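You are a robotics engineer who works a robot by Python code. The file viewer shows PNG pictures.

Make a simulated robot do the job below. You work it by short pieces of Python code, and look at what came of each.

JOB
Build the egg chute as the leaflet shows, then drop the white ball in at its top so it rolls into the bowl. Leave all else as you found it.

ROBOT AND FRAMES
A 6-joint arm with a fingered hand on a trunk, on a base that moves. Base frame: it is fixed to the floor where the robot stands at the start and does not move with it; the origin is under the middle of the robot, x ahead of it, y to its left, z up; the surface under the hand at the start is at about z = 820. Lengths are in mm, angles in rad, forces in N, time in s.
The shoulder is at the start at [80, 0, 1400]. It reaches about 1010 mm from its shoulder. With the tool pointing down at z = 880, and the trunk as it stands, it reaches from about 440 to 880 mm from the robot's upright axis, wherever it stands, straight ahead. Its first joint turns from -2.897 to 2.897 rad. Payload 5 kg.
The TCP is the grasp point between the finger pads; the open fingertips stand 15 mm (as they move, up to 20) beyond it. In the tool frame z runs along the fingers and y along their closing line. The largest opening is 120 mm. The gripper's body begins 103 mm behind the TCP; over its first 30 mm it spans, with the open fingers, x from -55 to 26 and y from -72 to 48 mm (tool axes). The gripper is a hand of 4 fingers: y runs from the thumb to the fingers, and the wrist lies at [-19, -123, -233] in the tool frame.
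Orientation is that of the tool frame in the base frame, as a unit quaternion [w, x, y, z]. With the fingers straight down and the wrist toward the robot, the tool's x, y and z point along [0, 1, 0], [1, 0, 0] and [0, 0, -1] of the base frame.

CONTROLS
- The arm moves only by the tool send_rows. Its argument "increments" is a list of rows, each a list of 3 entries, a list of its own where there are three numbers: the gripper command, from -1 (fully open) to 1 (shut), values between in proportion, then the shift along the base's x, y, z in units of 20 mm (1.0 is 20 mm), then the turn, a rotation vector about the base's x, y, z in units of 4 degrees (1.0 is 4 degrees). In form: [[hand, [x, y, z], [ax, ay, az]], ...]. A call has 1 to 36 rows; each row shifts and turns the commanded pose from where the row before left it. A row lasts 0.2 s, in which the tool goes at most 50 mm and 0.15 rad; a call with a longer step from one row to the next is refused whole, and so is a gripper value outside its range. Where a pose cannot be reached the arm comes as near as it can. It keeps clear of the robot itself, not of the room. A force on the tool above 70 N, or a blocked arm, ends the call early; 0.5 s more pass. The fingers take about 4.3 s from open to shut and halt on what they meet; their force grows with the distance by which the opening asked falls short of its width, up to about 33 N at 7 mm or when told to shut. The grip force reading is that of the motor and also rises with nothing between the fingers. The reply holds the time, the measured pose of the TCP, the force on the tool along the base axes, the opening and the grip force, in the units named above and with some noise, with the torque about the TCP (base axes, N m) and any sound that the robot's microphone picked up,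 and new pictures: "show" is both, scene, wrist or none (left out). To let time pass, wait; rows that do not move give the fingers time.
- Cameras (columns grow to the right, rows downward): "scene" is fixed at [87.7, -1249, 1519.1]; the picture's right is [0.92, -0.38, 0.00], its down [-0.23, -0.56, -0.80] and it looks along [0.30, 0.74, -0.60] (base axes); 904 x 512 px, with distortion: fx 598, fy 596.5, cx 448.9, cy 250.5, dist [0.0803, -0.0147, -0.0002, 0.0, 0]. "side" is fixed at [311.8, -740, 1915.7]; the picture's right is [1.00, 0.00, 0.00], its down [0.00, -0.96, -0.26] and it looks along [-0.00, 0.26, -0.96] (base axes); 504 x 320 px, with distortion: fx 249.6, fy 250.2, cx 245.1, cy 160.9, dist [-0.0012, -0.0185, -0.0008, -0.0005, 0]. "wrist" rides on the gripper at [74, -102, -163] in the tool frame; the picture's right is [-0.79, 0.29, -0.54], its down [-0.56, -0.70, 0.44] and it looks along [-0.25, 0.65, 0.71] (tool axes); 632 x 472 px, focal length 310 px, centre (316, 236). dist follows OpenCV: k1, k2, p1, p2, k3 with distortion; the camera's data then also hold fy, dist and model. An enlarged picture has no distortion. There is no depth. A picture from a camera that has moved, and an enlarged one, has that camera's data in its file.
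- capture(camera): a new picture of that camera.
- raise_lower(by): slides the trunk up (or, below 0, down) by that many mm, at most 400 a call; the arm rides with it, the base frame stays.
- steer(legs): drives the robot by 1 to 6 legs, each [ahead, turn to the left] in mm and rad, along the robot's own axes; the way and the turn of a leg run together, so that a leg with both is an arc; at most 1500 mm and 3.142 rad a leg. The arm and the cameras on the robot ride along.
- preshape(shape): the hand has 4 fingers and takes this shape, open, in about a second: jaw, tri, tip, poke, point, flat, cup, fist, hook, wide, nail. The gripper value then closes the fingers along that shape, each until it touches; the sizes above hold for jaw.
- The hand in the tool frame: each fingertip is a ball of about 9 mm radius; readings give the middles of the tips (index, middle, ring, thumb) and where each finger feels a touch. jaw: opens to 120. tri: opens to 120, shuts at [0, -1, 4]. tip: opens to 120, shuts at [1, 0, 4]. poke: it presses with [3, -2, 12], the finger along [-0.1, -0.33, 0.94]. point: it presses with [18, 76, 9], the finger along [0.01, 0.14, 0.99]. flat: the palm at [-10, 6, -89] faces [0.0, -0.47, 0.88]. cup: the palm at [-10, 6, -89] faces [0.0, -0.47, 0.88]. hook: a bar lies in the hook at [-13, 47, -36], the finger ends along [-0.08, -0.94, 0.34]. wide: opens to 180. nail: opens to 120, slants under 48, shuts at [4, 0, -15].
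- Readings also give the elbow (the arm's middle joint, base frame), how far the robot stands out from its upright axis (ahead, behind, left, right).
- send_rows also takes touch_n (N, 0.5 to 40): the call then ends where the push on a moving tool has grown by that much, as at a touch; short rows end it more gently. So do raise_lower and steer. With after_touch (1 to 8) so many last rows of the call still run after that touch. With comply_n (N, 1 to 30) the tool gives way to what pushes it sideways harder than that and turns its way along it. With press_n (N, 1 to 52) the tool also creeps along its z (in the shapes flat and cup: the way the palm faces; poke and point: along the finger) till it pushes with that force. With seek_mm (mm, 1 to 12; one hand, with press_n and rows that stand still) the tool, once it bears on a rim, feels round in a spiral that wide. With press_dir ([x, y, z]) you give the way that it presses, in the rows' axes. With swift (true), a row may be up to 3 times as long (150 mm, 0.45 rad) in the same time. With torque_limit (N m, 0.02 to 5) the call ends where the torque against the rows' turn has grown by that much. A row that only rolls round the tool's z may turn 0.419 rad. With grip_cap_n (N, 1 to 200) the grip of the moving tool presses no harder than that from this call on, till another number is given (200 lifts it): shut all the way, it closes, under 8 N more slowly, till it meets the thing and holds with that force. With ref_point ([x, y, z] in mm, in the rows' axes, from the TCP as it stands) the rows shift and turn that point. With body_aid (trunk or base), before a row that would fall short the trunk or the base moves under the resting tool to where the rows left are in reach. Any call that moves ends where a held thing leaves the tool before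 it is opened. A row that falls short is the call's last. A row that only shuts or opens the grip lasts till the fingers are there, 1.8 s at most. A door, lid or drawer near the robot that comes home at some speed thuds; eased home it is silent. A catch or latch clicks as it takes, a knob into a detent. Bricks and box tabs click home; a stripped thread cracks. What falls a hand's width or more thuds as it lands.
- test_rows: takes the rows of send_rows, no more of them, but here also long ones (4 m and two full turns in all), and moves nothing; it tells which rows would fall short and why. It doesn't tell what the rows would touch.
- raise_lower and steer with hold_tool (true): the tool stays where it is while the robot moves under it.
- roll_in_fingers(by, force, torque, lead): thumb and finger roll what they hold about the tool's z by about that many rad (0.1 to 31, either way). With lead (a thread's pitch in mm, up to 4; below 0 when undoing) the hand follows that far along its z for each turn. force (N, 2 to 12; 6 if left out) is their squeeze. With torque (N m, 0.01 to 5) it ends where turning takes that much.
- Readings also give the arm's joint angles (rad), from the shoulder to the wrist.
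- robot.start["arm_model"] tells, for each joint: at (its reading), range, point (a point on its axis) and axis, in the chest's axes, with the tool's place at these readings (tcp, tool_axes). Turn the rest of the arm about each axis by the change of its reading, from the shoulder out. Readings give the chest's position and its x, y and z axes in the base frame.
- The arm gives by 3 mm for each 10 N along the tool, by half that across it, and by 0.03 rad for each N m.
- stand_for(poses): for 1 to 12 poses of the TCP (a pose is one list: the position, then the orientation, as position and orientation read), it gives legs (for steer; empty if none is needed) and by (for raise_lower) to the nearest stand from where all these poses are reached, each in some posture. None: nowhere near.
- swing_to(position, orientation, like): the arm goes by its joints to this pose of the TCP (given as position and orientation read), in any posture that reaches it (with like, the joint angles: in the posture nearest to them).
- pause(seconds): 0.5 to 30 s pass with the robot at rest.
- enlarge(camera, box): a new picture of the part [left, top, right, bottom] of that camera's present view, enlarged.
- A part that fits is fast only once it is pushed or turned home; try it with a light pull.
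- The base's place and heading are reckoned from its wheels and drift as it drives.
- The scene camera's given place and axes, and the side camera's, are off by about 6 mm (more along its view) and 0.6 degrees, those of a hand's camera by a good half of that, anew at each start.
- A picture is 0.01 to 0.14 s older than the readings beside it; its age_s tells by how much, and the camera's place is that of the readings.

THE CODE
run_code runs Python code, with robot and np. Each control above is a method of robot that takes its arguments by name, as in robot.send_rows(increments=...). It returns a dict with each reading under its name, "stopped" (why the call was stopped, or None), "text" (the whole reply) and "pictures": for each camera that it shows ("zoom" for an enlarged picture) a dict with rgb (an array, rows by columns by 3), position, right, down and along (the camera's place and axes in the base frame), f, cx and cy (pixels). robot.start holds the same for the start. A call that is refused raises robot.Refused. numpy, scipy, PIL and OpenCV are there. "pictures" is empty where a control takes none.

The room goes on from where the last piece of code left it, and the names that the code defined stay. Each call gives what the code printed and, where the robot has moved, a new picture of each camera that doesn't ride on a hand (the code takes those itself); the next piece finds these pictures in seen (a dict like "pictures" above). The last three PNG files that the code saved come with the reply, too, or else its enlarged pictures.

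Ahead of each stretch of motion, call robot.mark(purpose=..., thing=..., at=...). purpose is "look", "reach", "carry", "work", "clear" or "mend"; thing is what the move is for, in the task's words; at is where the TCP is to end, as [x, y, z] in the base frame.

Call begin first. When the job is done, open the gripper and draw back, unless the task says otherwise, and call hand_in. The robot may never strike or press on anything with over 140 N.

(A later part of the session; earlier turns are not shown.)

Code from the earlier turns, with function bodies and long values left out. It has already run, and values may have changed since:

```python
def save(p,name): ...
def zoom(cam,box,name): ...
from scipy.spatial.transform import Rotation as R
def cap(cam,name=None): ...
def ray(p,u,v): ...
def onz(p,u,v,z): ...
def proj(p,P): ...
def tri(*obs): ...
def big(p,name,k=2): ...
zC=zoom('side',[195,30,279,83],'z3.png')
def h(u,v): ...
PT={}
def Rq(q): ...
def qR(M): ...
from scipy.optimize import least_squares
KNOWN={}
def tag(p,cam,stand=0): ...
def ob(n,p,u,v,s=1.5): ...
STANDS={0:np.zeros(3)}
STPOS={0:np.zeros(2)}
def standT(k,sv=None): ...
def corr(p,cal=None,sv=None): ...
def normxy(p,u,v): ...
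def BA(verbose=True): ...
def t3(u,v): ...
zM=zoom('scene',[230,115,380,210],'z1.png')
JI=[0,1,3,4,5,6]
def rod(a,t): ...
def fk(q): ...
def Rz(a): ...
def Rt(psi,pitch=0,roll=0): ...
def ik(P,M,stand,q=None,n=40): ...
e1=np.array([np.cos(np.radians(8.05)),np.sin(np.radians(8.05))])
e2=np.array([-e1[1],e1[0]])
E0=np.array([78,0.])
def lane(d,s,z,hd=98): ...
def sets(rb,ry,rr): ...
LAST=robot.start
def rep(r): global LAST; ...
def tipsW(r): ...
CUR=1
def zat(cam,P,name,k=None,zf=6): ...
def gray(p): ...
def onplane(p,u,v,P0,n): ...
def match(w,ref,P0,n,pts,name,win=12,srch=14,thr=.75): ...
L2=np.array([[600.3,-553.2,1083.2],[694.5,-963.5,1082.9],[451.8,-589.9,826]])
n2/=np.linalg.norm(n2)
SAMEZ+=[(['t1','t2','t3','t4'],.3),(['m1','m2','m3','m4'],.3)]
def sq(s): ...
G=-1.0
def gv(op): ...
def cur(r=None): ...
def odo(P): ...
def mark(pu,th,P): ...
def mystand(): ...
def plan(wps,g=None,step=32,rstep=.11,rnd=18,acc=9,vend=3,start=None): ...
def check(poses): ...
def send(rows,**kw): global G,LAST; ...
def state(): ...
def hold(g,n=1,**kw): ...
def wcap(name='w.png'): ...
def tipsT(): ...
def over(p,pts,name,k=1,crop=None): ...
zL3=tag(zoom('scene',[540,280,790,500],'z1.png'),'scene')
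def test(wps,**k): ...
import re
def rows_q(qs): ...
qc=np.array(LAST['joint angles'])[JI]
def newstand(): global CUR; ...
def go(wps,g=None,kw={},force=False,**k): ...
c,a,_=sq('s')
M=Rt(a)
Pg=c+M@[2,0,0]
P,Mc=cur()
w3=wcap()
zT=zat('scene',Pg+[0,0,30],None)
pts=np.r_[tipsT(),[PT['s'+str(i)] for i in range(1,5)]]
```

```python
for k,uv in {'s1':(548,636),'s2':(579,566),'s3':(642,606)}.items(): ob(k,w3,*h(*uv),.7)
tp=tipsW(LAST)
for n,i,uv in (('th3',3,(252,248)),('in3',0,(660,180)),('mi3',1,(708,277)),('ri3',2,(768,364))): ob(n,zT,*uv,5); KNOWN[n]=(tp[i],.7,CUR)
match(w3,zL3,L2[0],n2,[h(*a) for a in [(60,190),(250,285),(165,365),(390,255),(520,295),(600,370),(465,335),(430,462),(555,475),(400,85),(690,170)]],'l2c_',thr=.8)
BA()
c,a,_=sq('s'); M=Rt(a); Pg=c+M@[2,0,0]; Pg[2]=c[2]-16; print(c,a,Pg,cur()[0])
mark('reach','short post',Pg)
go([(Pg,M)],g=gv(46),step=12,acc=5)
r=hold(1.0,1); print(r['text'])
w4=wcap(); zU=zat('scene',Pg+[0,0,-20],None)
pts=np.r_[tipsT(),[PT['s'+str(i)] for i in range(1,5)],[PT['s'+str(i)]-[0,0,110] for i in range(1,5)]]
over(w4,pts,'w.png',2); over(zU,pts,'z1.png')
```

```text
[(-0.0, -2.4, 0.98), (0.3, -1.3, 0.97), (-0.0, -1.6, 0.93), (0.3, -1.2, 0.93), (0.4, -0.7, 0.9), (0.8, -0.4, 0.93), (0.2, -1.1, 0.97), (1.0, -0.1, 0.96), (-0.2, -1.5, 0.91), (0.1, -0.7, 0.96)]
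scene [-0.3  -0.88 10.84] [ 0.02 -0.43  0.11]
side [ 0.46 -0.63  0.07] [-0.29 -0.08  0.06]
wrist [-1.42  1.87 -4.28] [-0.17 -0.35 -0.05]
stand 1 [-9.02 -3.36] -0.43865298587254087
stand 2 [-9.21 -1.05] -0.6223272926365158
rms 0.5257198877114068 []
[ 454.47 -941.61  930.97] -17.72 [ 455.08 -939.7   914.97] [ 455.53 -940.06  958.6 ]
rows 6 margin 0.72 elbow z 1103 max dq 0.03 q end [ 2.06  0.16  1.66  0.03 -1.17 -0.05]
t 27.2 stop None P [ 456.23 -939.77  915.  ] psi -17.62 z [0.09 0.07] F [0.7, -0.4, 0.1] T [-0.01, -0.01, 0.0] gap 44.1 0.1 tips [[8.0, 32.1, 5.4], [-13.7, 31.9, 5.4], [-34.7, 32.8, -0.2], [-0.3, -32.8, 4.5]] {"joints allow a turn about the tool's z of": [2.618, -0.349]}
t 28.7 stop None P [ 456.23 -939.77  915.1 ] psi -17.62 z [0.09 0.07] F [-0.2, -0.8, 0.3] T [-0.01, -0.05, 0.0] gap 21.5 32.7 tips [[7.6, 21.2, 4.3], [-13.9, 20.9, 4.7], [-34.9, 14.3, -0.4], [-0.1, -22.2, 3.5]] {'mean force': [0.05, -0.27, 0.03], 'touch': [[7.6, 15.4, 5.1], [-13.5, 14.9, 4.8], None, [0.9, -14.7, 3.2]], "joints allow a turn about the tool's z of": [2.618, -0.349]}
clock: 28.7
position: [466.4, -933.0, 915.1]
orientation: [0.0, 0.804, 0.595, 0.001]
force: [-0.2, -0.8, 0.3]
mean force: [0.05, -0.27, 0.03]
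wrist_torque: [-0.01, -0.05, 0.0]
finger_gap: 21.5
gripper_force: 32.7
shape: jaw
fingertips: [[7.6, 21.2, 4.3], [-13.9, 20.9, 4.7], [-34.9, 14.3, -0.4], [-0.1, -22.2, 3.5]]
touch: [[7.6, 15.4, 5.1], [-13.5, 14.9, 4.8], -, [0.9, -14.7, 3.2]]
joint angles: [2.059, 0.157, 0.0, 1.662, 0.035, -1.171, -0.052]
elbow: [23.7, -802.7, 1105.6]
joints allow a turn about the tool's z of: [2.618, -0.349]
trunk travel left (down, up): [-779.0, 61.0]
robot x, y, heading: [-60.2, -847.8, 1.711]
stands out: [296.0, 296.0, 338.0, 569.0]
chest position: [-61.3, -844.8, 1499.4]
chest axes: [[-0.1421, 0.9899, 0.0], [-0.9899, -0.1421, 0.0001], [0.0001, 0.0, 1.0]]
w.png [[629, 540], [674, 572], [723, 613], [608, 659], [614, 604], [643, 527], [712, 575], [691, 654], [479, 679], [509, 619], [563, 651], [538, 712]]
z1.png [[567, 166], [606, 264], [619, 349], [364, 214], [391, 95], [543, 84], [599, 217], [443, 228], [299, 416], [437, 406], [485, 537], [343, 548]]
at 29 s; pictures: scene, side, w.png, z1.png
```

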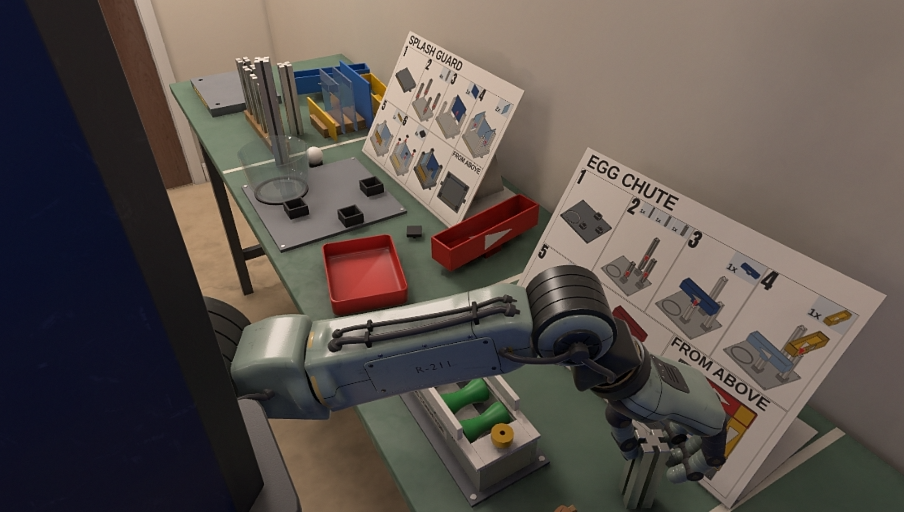

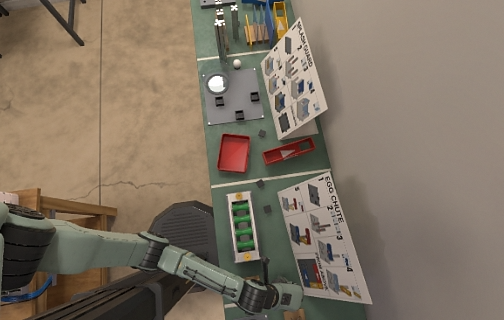

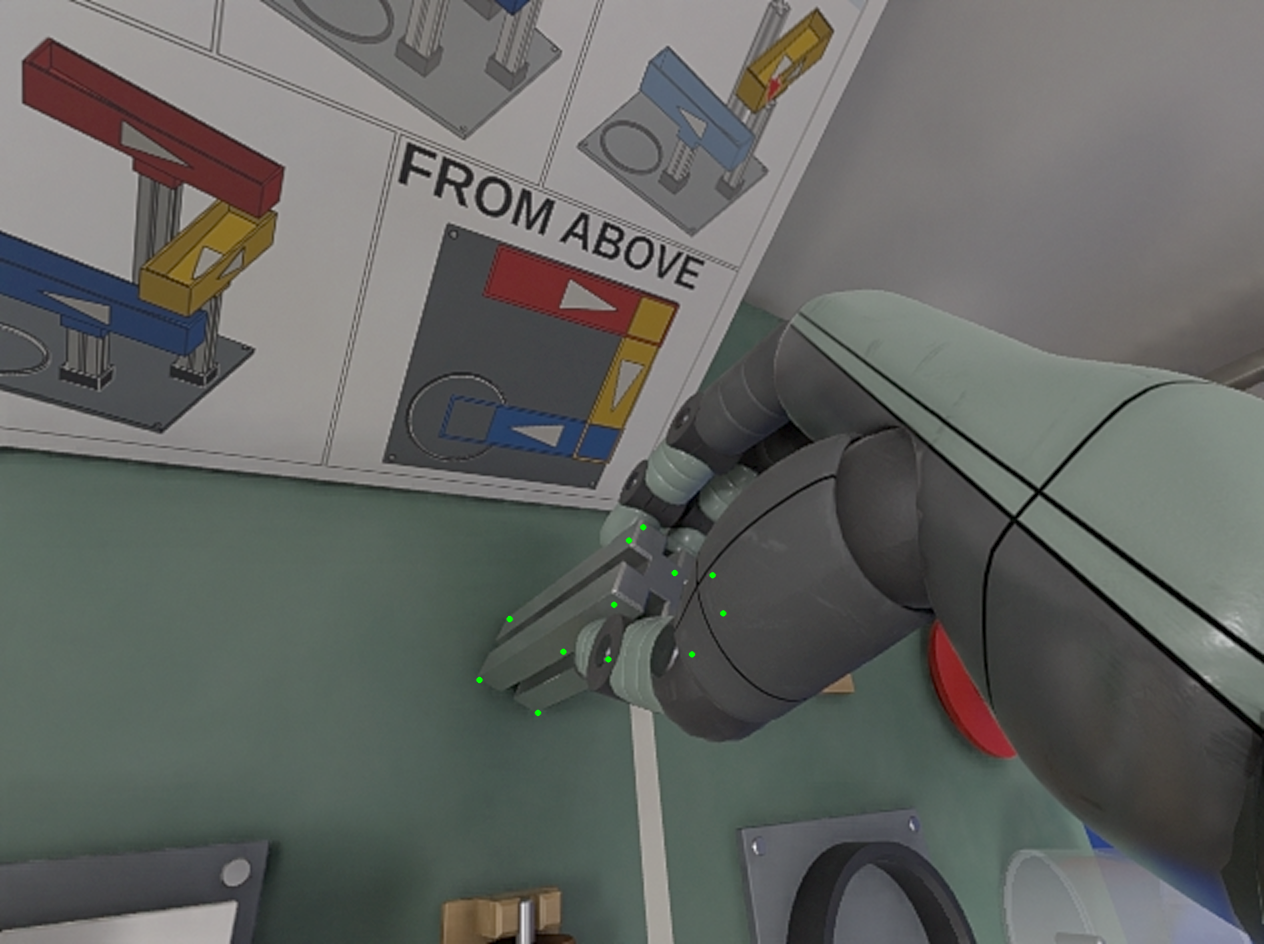

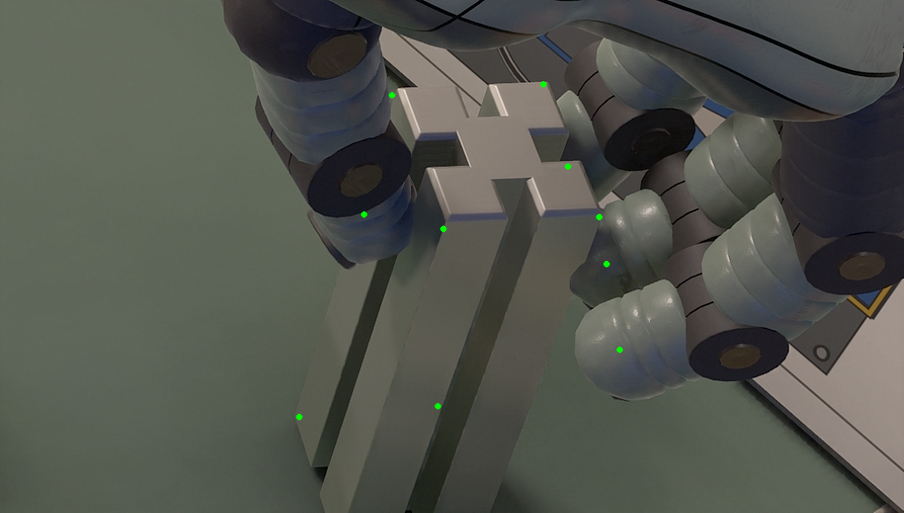

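```python
def box(c,a,w,l=None,z=None):
    l=l or w; P=np.array([[-l/2,w/2,0],[l/2,w/2,0],[l/2,-w/2,0],[-l/2,-w/2,0]])@Rz(a).T+c
    if z is not None: P[:,2]=z
    return P
P,Mc=cur(); c,a,_=sq('s')
HELD=(np.r_[box(c+[1,.5,0],a+1,30),box(c+[.5,0,-110],a+1,30)]-P)@Mc
cA,aA,_=sq('A'); YAW=8.05; M=Rt(YAW-1); b=HELD[4:].mean(0)
Ph=cA+[0,0,12]-M@b; print(cA,Ph)
mark('carry','short post',Ph-[0,0,32])
go([(P+[0,0,50],Mc),(P+[-25,60,125],Rt(-15)),(Ph+[25,-70,80],M),(Ph+[0,0,40],M),(Ph,M)],step=38)
def views(Pt,pts,k=1):
    global W,ZS,ZD
    W=wcap(); ZS=zat('scene',Pt,None); ZD=zat('side',Pt,None)
    over(W,pts,'w.png',4,[560,900,1600,1700]); over(ZS,pts,'z1.png',2,[400,112,1408,912]); over(ZD,pts,'z2.png',3,[256,80,1256,880])
def heldW(): P,M=cur(); return P+HELD@M.T
views(cA,np.r_[heldW()[4:],[PT['A'+str(i)] for i in range(1,5)]])
```

```text
[ 188.61 -154.39  848.91] [ 189.08 -152.03  955.03]
rows 30 margin 0.26 elbow z 1093 max dq 0.15 q end [ 0.39  0.59  1.12 -0.6  -1.46  1.19]
t 35.0 stop None P [ 188.89 -149.92  955.5 ] psi 6.67 z [ 0.26 -0.23] F [0.3, -0.2, -1.7] T [0.01, 0.03, 0.0] gap 20.1 33.6 tips [[4.7, 21.3, 3.7], [-13.8, 20.0, 5.7], [-35.0, 14.7, -0.5], [1.0, -22.0, 3.0]] {'touch': [[6.2, 14.7, 5.6], [-13.9, 13.7, 4.1], None, [0.8, -14.5, 3.4]], "joints allow a turn about the tool's z of": [0.524, -2.269]}
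w.png [[402, 459], [460, 335], [571, 398], [522, 523], [360, 491], [436, 327], [573, 404], [512, 569]]
z1.png [[374, 321], [544, 274], [601, 353], [429, 402], [350, 385], [575, 320], [651, 424], [421, 492]]
z2.png [[439, 327], [552, 313], [564, 414], [451, 428], [423, 346], [572, 325], [589, 455], [438, 475]]
at 35 s; pictures: scene, side, w.png, z1.png, z2.png
```

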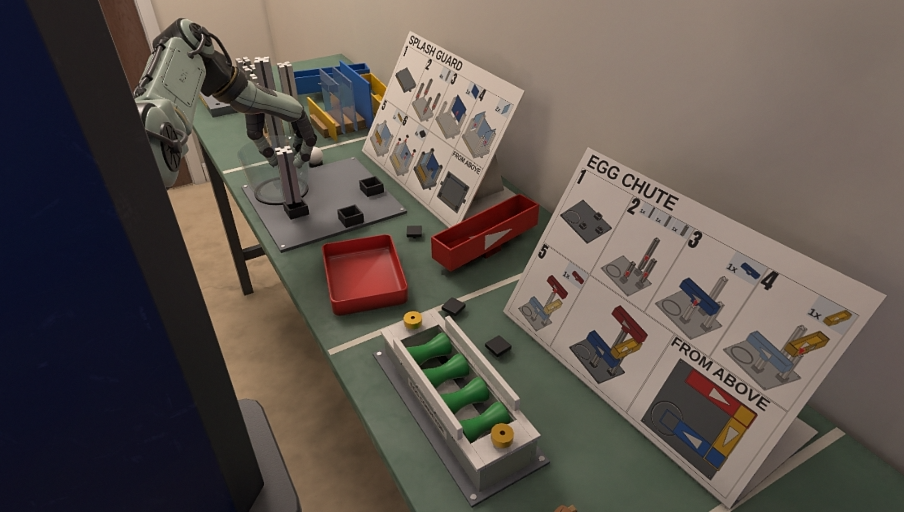

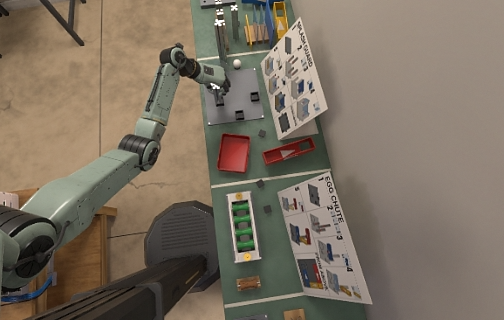

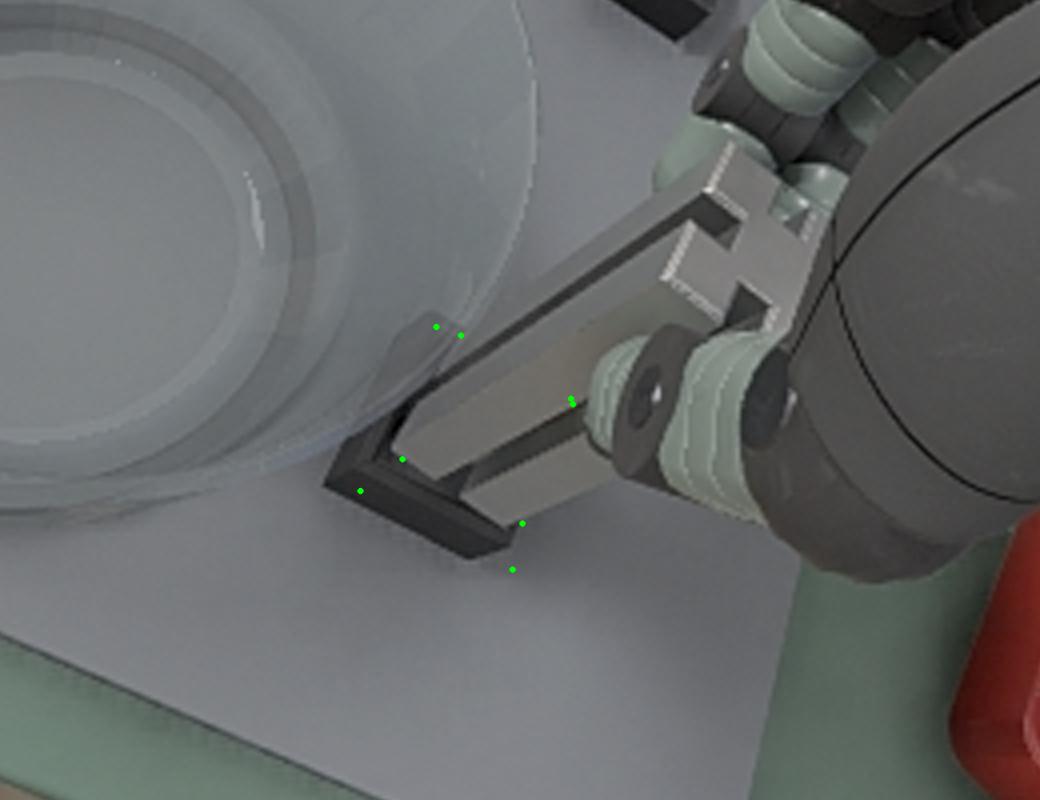

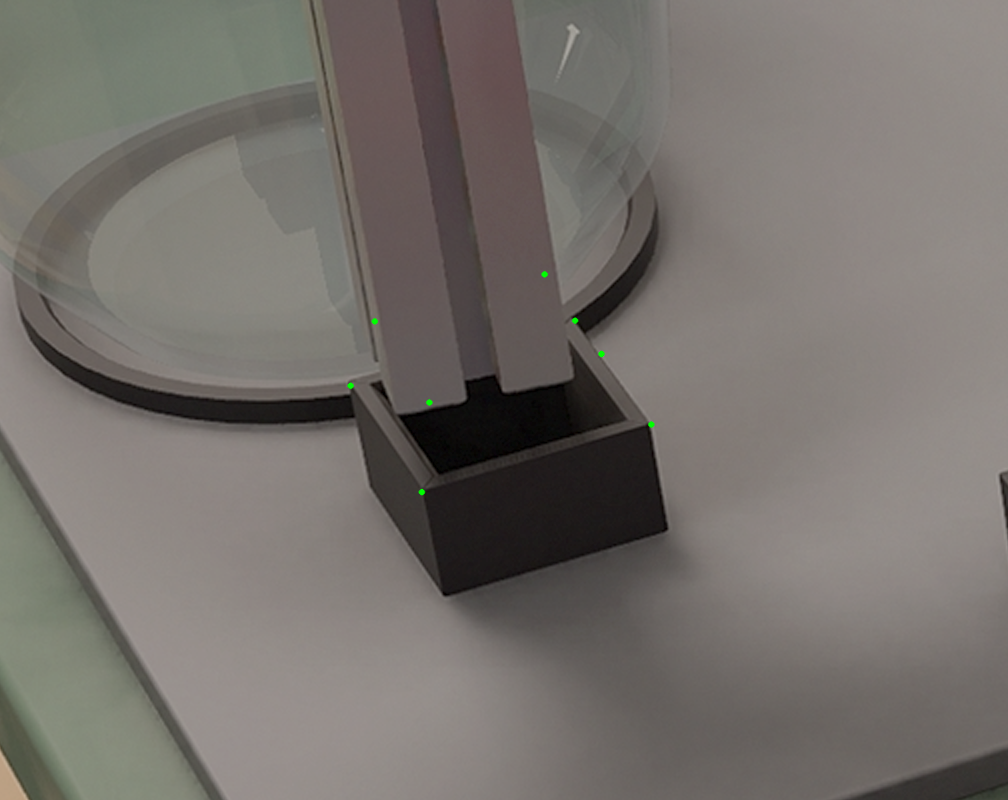

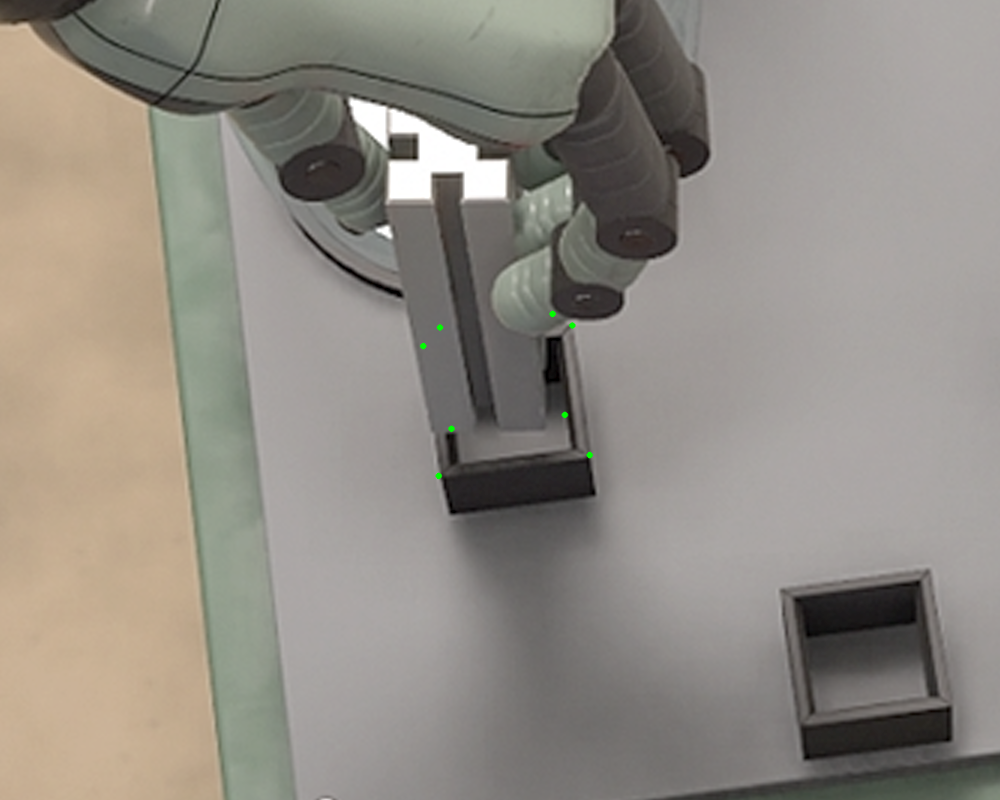

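```python
def uw(u,v): return ((u+560+.5)/4-.5,(v+900+.5)/4-.5)
def us(u,v): return ((u+400+.5)/2-.5,(v+112+.5)/2-.5)
def ud(u,v): return ((u+256+.5)/3-.5,(v+80+.5)/3-.5)
w5=W
names=[s+str(i) for s in 'ABC' for i in range(1,5)]+['Ab4','Cb4','rivL','Bb4']
over(W,[PT[n] for n in names],'w.png',2)
Z2=zat('scene',cur()[0]-[0,0,30],None); over(Z2,np.r_[heldW(),tipsT()],'z1.png',2,[400,112,1408,912])
```

```text
w.png [[460, 695], [498, 613], [566, 652], [536, 734], [662, 616], [679, 558], [729, 591], [717, 650], [586, 427], [606, 386], [653, 420], [637, 462], [519, 741], [622, 478], [637, 908], [696, 659]]
z1.png [[332, 144], [512, 100], [570, 174], [387, 219], [450, 727], [620, 680], [677, 760], [505, 808], [589, 220], [618, 279], [620, 308], [335, 289]]
at 35 s; pictures: w.png, z1.png
```

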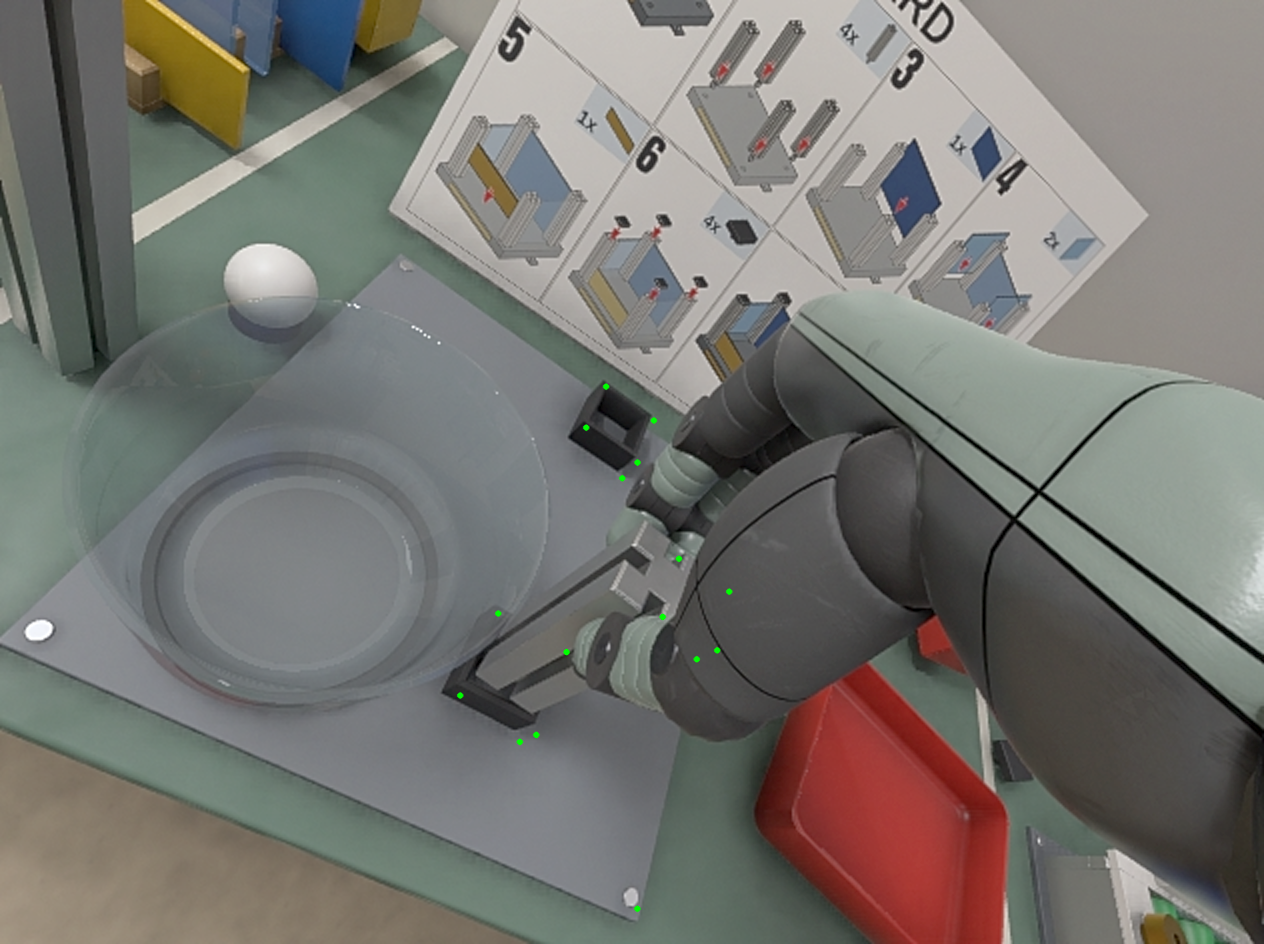

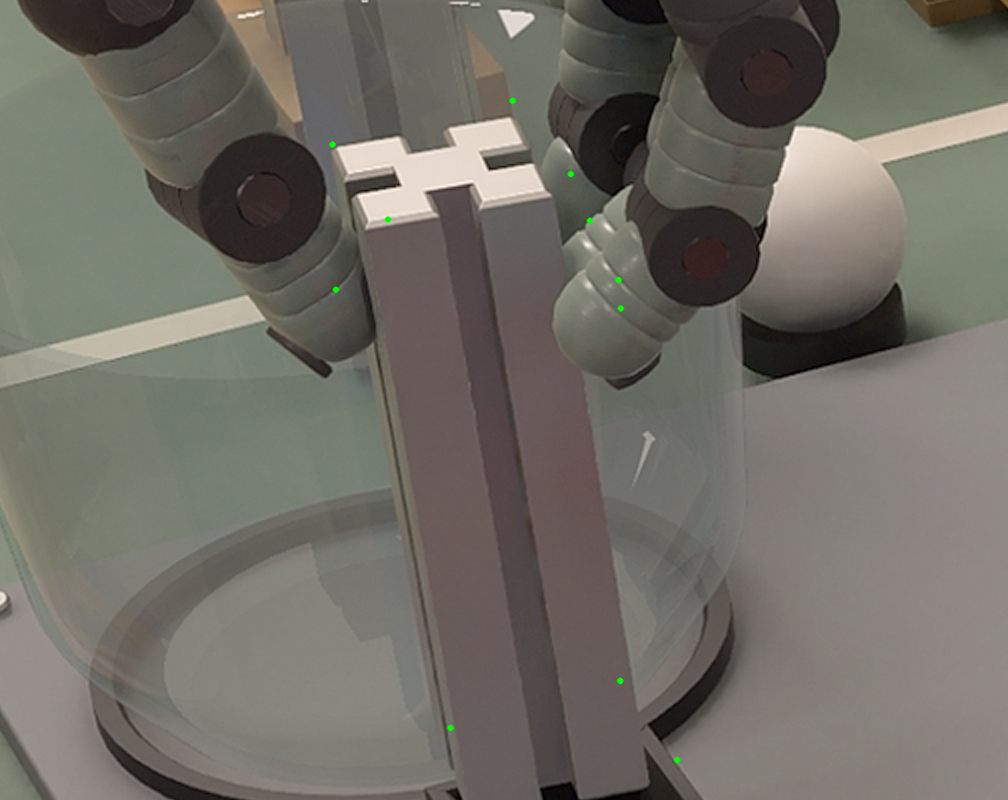

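```python
newstand(); w5['stand']=CUR
for k,uv in {'rivL':(630.5,897),'C2':(605,380),'C3':(652,413),'Cb4':(620,470),'Ab4':(515,730),'A4':(536,723),'L1tr':(1148,213),'rivFL':(39,631),'rivFR':(405,265),'yp1':(246,69),'ball':(271,285.5)}.items(): ob(k,w5,*h(*uv),.7)
tag(zM,'scene'); ob('rivFL',zM,133,384,1); ob('rivFR',zM,705,231.5,1); ob('ball',zM,498,217,1); ob('ball',zC,*h(503,400),1)
SAMEZ[1]=(['rivL','rivR','rivFL','rivFR'],.3)
for k,o in {'h1':[(Z2,us(332,148)),(w5,uw(662,278))],'h2':[(Z2,us(513,117)),(w5,uw(733,140))],'h3':[(Z2,us(552,196)),(ZD,ud(510,201))],'h4':[(Z2,us(365,229)),(ZD,ud(386,204))],'hb4':[(ZS,us(398,416)),(ZD,ud(432,433)),(w5,uw(503,529))]}.items():
    for p,uv in o: ob(k,p,*uv,1)
BA()
def fit(model,obs,P0,M0,prior=None):
    def res(x):
        X=model@(R.from_rotvec(x[3:]).as_matrix()@M0).T+P0+x[:3]; r=[]
        for i,p,uv in obs:
            c=corr(p); r.append((proj(c,X[i])[0]-uv)*np.linalg.norm(X[i]-c['position'])/c['f']/{'scene':.4,'side':.6,'wrist':.7}[p['cam']])
        r.append(x/np.array([20,20,20,.2,.2,.2]))
        return np.concatenate(r)
    s=least_squares(res,np.zeros(6),x_scale=[1,1,1,.01,.01,.01]); P=P0+s.x[:3]; M=R.from_rotvec(s.x[3:]).as_matrix()@M0
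    print('fit',P,'yaw',round(np.degrees(np.arctan2(M[1,0],M[0,0])),2),'lean',np.degrees(M[:2,2]),'res',np.linalg.norm(s.fun[:-6].reshape(-1,2),axis=1))
    return P,M
def postmodel(L): return np.r_[box([0,0,L],0,30),box([0,0,0],0,30)]
cA,aA,_=sq('A'); print(cA,aA,cur()[0])
Po,Mo=fit(postmodel(110),[(0,Z2,us(332,148)),(1,Z2,us(513,117)),(2,Z2,us(552,196)),(3,Z2,us(365,229)),(7,ZS,us(398,416)),(6,ZS,us(574,381)),(7,ZD,ud(432,433)),(6,ZD,ud(546,430)),(3,ZD,ud(386,204)),(2,ZD,ud(510,201)),(0,w5,uw(662,278)),(1,w5,uw(733,140)),(4,w5,uw(389,451)),(7,w5,uw(503,529))],cA+[0,0,12],Rz(8))
cz=corr(ZS); print('inner',onz(cz,*us(437,474),cA[2]),onz(cz,*us(627,421),cA[2]))
```

```text
scene [0.49 0.08 9.96] [ 0.05 -0.47  0.09]
side [-0.84 -1.56 -1.11] [-0.37 -0.03  0.01]
wrist [-1.68  1.41 -4.66] [-0.26 -0.28 -0.09]
stand 1 [-8.94 -4.47] -0.39558189629719687
stand 2 [-9.19 -2.01] -0.6232819930644624
stand 3 [-11.99  -5.35] -0.5751994664503666
rms 0.5577988840125886 []
[ 188.16 -155.47  849.43] 8.58 [ 185.55 -154.    955.5 ]
fit [ 184.38 -155.66  860.49] yaw 1.59 lean [0.92 0.73] res [1.68 1.25 0.99 0.21 0.71 1.37 0.96 0.85 0.96 0.3  0.24 0.98 0.8  0.87]
inner [ 174.26 -173.49  849.43] [ 207.17 -169.38  849.43]
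at 35 s; pictures: none, as the robot has not moved
```

```python
def grasp_rel(Po,Mo):
    global GP,GM
    P,M=cur(); GP=Mo.T@(P-Po); GM=Mo.T@M
def tcp_for(Po,Mo): return (np.array(Po)+Mo@GP,Mo@GM)
grasp_rel(Po,Mo)
mark('carry','short post',tcp_for(cA-[0,0,21],Rz(YAW))[0])
go([tcp_for(cA+[0,0,4],Rz(YAW)),tcp_for(cA-[0,0,25],Rz(YAW))],step=4,rstep=.035,rnd=2,acc=3,kw=dict(touch_n=5))
print('bottom z',cur()[0][2]-GP[2])
HELD=(postmodel(110)-GP)@GM
views(cA+[0,0,30],heldW())
```

```text
rows 12 margin 0.56 elbow z 1171 max dq 0.03 q end [ 0.39  0.55  1.07 -0.6  -1.31  1.15]
t 38.1 stop stopped in row 12: the force on the tool changed by as much as was asked; the commanded pose now lies on the row's line, as far along as the tool got P [ 186.52 -156.21  923.8 ] psi 12.82 z [0.59 0.55] F [0.5, 2.1, -0.3] T [0.01, 0.0, -0.1] gap 20.9 32.7 tips [[6.1, 19.9, 4.6], [-13.8, 20.0, 5.7], [-35.0, 14.7, -0.5], [-0.4, -21.3, 3.1]] {'touch': [[6.8, 15.1, 4.4], [-13.5, 13.7, 4.7], None, [0.0, -15.7, 2.7]], "joints allow a turn about the tool's z of": [0.698, -2.094], 'stopped in row 12': "the force on the tool changed by as much as was asked; the commanded pose now lies on the row's line, as far along as the tool got"}
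bottom z 828.7724814648824
w.png [[662, 282], [731, 141], [867, 249], [815, 398], [392, 453], [461, 338], [566, 413], [506, 531]]
z1.png [[321, 83], [497, 41], [554, 116], [376, 161], [427, 640], [592, 595], [648, 676], [481, 723]]
z2.png [[398, 233], [519, 219], [532, 327], [411, 341], [445, 453], [555, 440], [567, 539], [456, 552]]
at 38 s; pictures: scene, side, w.png, z1.png, z2.png
```

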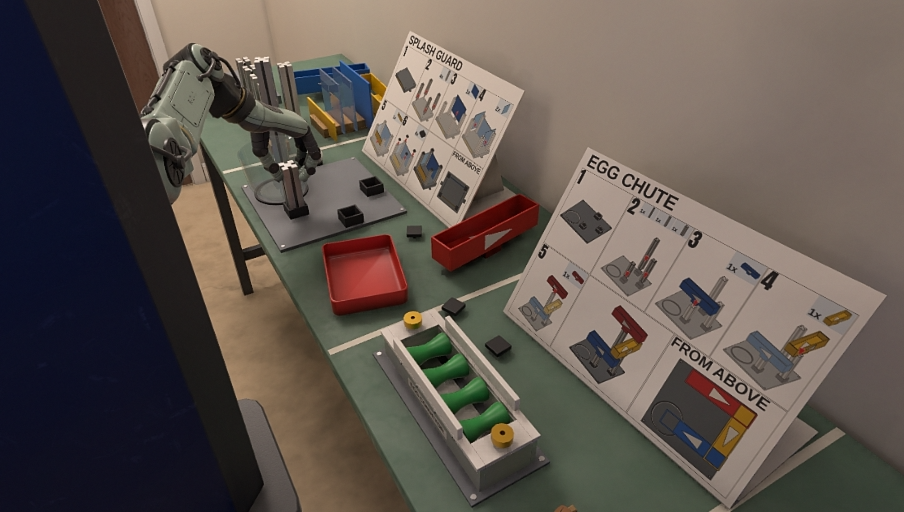

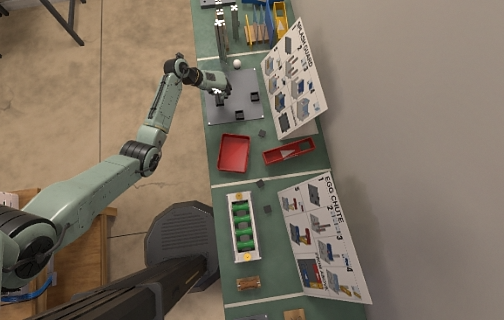

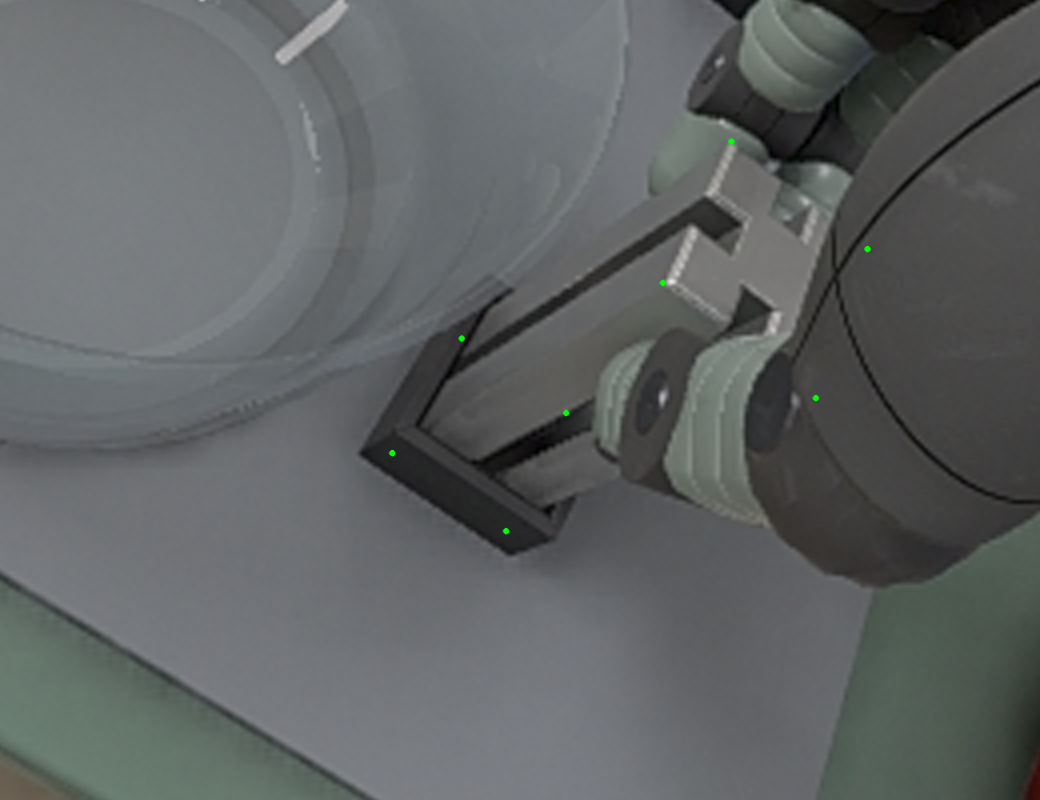

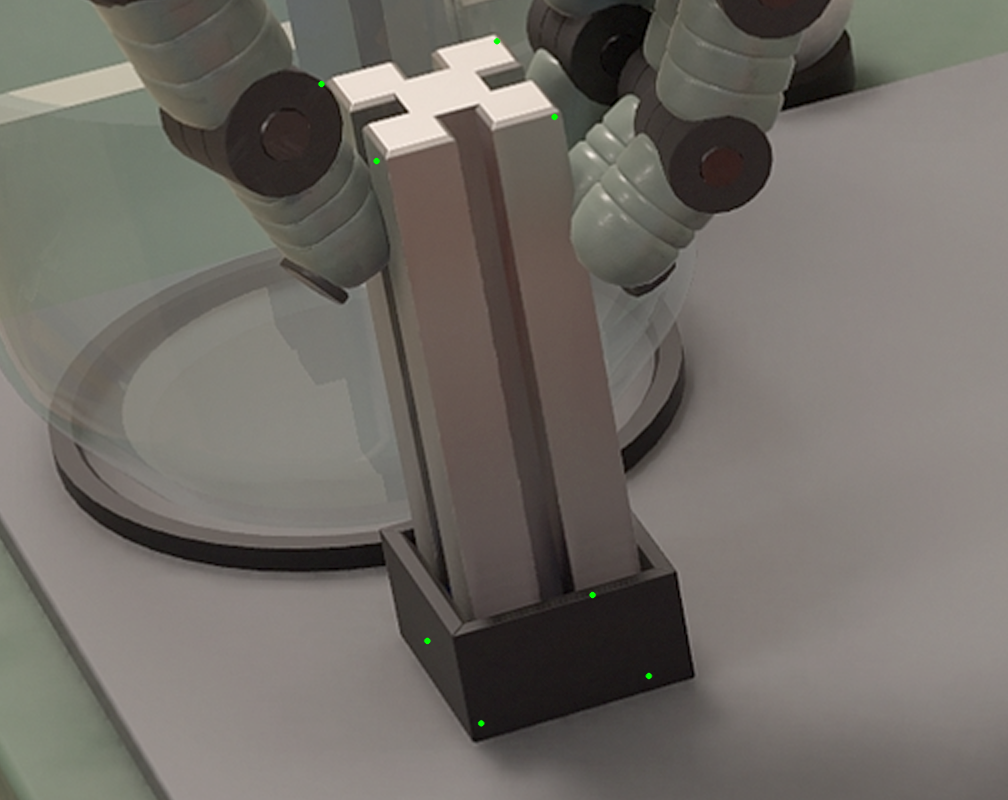

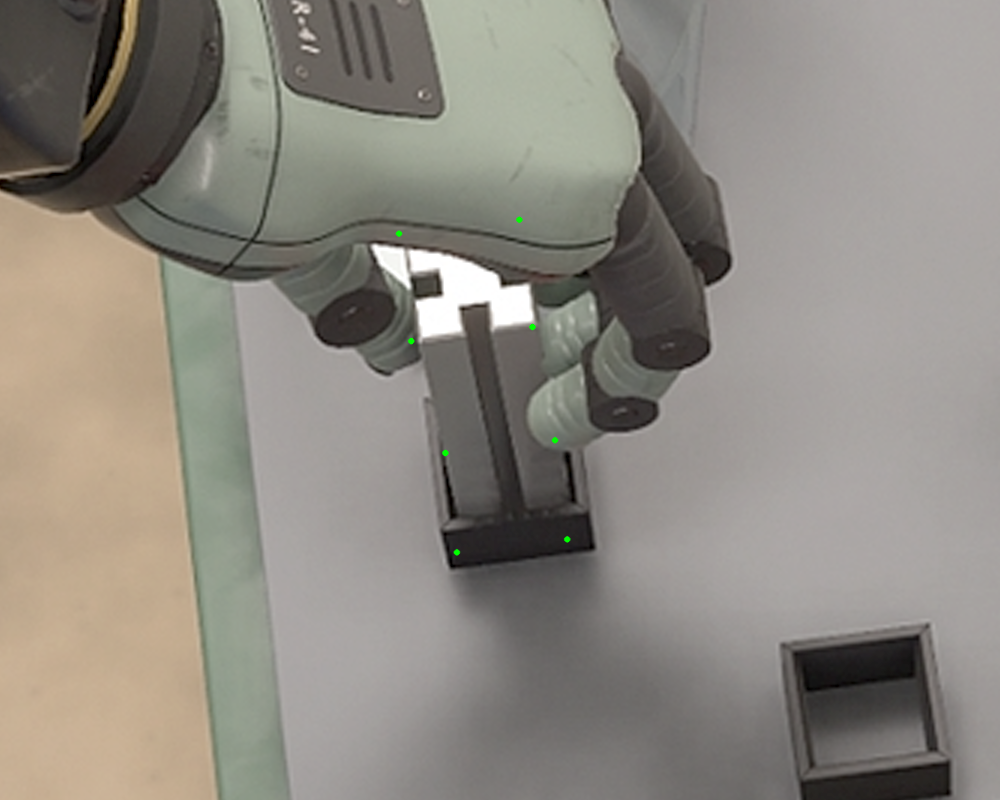

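```python
mark('work','short post',cur()[0]-[0,0,1])
r=hold(1.0,4,press_n=10); print(r['text'][-300:]); print('bottom z',cur()[0][2]-GP[2])
# plan the next stand
ms=np.array(mystand()); print(ms,'d',(E0-ms[:2])@e1,'s',(ms[:2]-E0)@e2)
G1,G2,G3=sets(-20,-20,-20)
for s in (0,60,120,180):
    print(s,{k:(lambda r:(round(r[1],2).item(),round(r[0][0],2).item(),round(r[0][2],2).item()))(ik(P,Rt(a,0,r),lane(268,s,1500))) for k,(P,a,r) in G2.items()})
```

```text
t 39.2 stop None P [ 186.53 -155.91  923.3 ] psi 12.9 z [0.79 0.98] F [-0.6, 2.3, 8.7] T [0.03, 0.01, -0.07] gap 21.0 32.8 tips [[6.1, 19.9, 4.6], [-13.8, 20.0, 5.7], [-35.0, 14.7, -0.5], [-0.4, -21.3, 3.1]] {'mean force': [-0.99, 1.97, 7.69], 'touch': [[7.1, 14.9, 5.1], [-13.9, 12.8, 3.9], None, [0.2, -16.1, 2.9]], "joints allow a turn about the tool's z of": [0.524, -2.094]}
out the tool's z of: [0.524, -2.094]
trunk travel left (down, up): [-779.0, 61.0]
robot x, y, heading: [-60.2, -847.8, 1.711]
stands out: [732.0, 296.0, 338.0, 418.0]
chest position: [-62.3, -846.5, 1499.9]
chest axes: [[-0.1421, 0.9898, 0.0005], [-0.9898, -0.1421, -0.0005], [-0.0004, -0.0006, 1.0]]
bottom z 828.2724814648824
[ -74.27 -851.82   97.59 1499.9 ] d 270.06023731384477 s -822.1071106794269
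0 {'med': (0.56, 1.27, 2.0), 'medh': (0.27, 1.63, 2.14), 'B': (0.46, 2.4, 1.72), 'Bh': (0.31, 2.4, 1.83), 'tall': (0.17, 1.58, 2.39), 'tallh': (0.08, 1.58, 2.48), 'C': (0.4, 2.15, 1.8), 'Ch': (0.23, 2.15, 1.89), 'blue': (0.57, 1.22, 0.6), 'blueh': (0.7, 1.22, 1.24), 'bA': (0.43, 2.24, 2.14), 'bAh': (0.23, 2.24, 2.34), 'yel': (0.17, 1.25, 0.21), 'yelh': (0.25, 1.19, 1.61)}
60 {'med': (0.53, 1.42, 2.04), 'medh': (0.28, 1.78, 2.11), 'B': (0.38, 2.48, 1.56), 'Bh': (0.34, 2.48, 1.67), 'tall': (0.19, 1.79, 2.38), 'tallh': (0.1, 1.79, 2.47), 'C': (0.42, 2.25, 1.68), 'Ch': (0.26, 2.25, 1.76), 'blue': (0.73, 1.32, 0.77), 'blueh': (0.63, 1.32, 1.33), 'bA': (0.48, 2.38, 2.04), 'bAh': (0.33, 2.38, 2.23), 'yel': (0.54, 1.34, 0.58), 'yelh': (0.25, 1.29, 1.69)}
120 {'med': (0.52, 1.59, 2.05), 'medh': (0.29, 1.92, 2.06), 'B': (0.32, 2.55, 1.36), 'Bh': (0.32, 2.55, 1.48), 'tall': (0.24, 1.98, 2.33), 'tallh': (0.15, 1.98, 2.42), 'C': (0.45, 2.33, 1.52), 'Ch': (0.3, 2.33, 1.61), 'blue': (0.82, 1.42, 0.86), 'blueh': (0.57, 1.42, 1.38), 'bA': (0.37, 2.49, 1.92), 'bAh': (0.37, 2.49, 2.1), 'yel': (0.66, 1.44, 0.69), 'yelh': (0.27, 1.4, 1.74)}
180 {'med': (0.53, 1.75, 2.03), 'medh': (0.3, 2.05, 1.98), 'B': (0.26, 2.6, 1.1), 'Bh': (0.26, 2.6, 1.24), 'tall': (0.31, 2.15, 2.25), 'tallh': (0.17, 2.15, 2.34), 'C': (0.46, 2.41, 1.33), 'Ch': (0.36, 2.41, 1.42), 'blue': (0.86, 1.52, 0.9), 'blueh': (0.51, 1.52, 1.41), 'bA': (0.29, 2.57, 1.78), 'bAh': (0.29, 2.57, 1.96), 'yel': (0.7, 1.54, 0.73), 'yelh': (0.28, 1.51, 1.77)}
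at 39 s; pictures: scene, side
```

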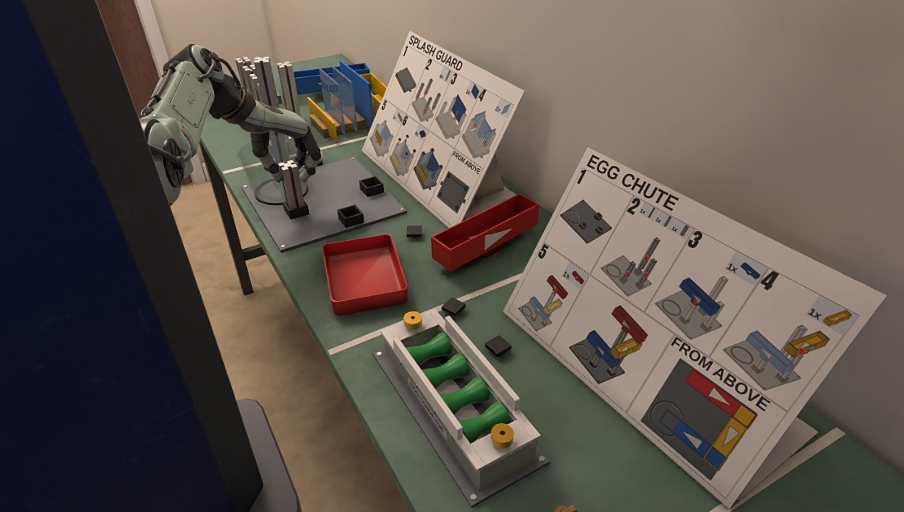

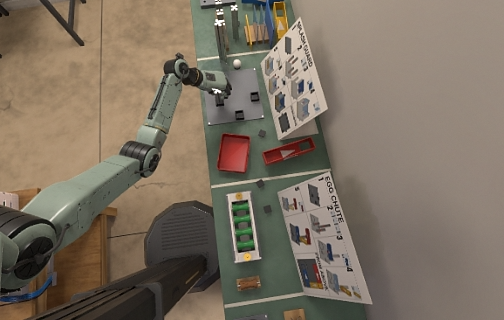

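```python
P,Mc=cur(); ct,at,_=sq('t'); print(ct,at)
mark('clear','short post',P+[0,0,60])
hold(gv(62),1)
Mt=Rt(at); Pg=ct+Mt@[2,0,0]-[0,0,16]
hd=np.radians(mystand()[2]); fw=np.array([np.cos(hd),np.sin(hd),0]); D=240
top=Pg+[0,0,62]-fw*D
go([(P+[0,0,70],Mc),(top,Mt)],g=gv(62))
mark('reach','tall post',Pg)
rep(robot.steer(legs=[[D,0]])); newstand()
pts=np.r_[tipsT(),[PT['t'+str(i)] for i in range(1,5)]]
views(ct+[0,0,15],pts)
```

```text
[ 200.34   79.55 1067.64] -7.82
t 42.0 stop None P [ 186.35 -153.41  923.6 ] psi 12.9 z [0.79 0.98] F [-0.9, 0.6, 0.6] T [0.0, 0.01, 0.0] gap 61.8 0.1 tips [[7.4, 40.1, 4.7], [-14.0, 40.1, 4.5], [-34.9, 39.5, -0.5], [0.0, -41.5, 3.1]] {'mean force': [0.12, 0.29, 0.44], "joints allow a turn about the tool's z of": [0.524, -2.094]}
rows 10 margin 0.19 elbow z 1172 max dq 0.08 q end [ 0.44  0.79  1.21 -0.66 -1.81  1.18]
t 44.2 stop None P [ 232.59 -159.27 1108.4 ] psi -7.55 z [-0.18 -0.31] F [0.7, 0.1, -0.2] T [-0.02, -0.01, -0.01] gap 61.6 0.0 tips [[7.4, 40.1, 4.7], [-14.0, 40.1, 4.5], [-34.9, 39.5, -0.5], [0.0, -41.5, 3.1]] {"joints allow a turn about the tool's z of": [0.698, -2.793]}
{'stopped': None, 'clock': 46.3, 'position': [206.1, 82.6, 1109.2], 'orientation': [0.001, 0.749, 0.662, -0.003], 'force': [0.0, 0.1, -0.7], 'wrist_torque': [0.04, 0.02, -0.05], 'finger_gap': 61.6, 'gripper_force': 0.0, 'joint angles': [0.438, 0.78, 0.0, 1.21, -0.654, -1.808, 1.175], 'robot x, y, heading': [-94.6, -605.2, 1.712], 'chest position': [-95.2, -610.5, 1499.1]}
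w.png [[741, 97], [829, 157], [927, 208], [634, 530], [481, 383], [540, 253], [666, 328], [613, 468]]
z1.png [[731, 250], [735, 286], [731, 295], [251, 294], [435, 463], [596, 449], [604, 505], [429, 520]]
z2.png [[689, 214], [675, 291], [656, 349], [321, 194], [461, 274], [581, 287], [564, 394], [435, 378]]
at 46 s; pictures: scene, side, w.png, z1.png, z2.png
```

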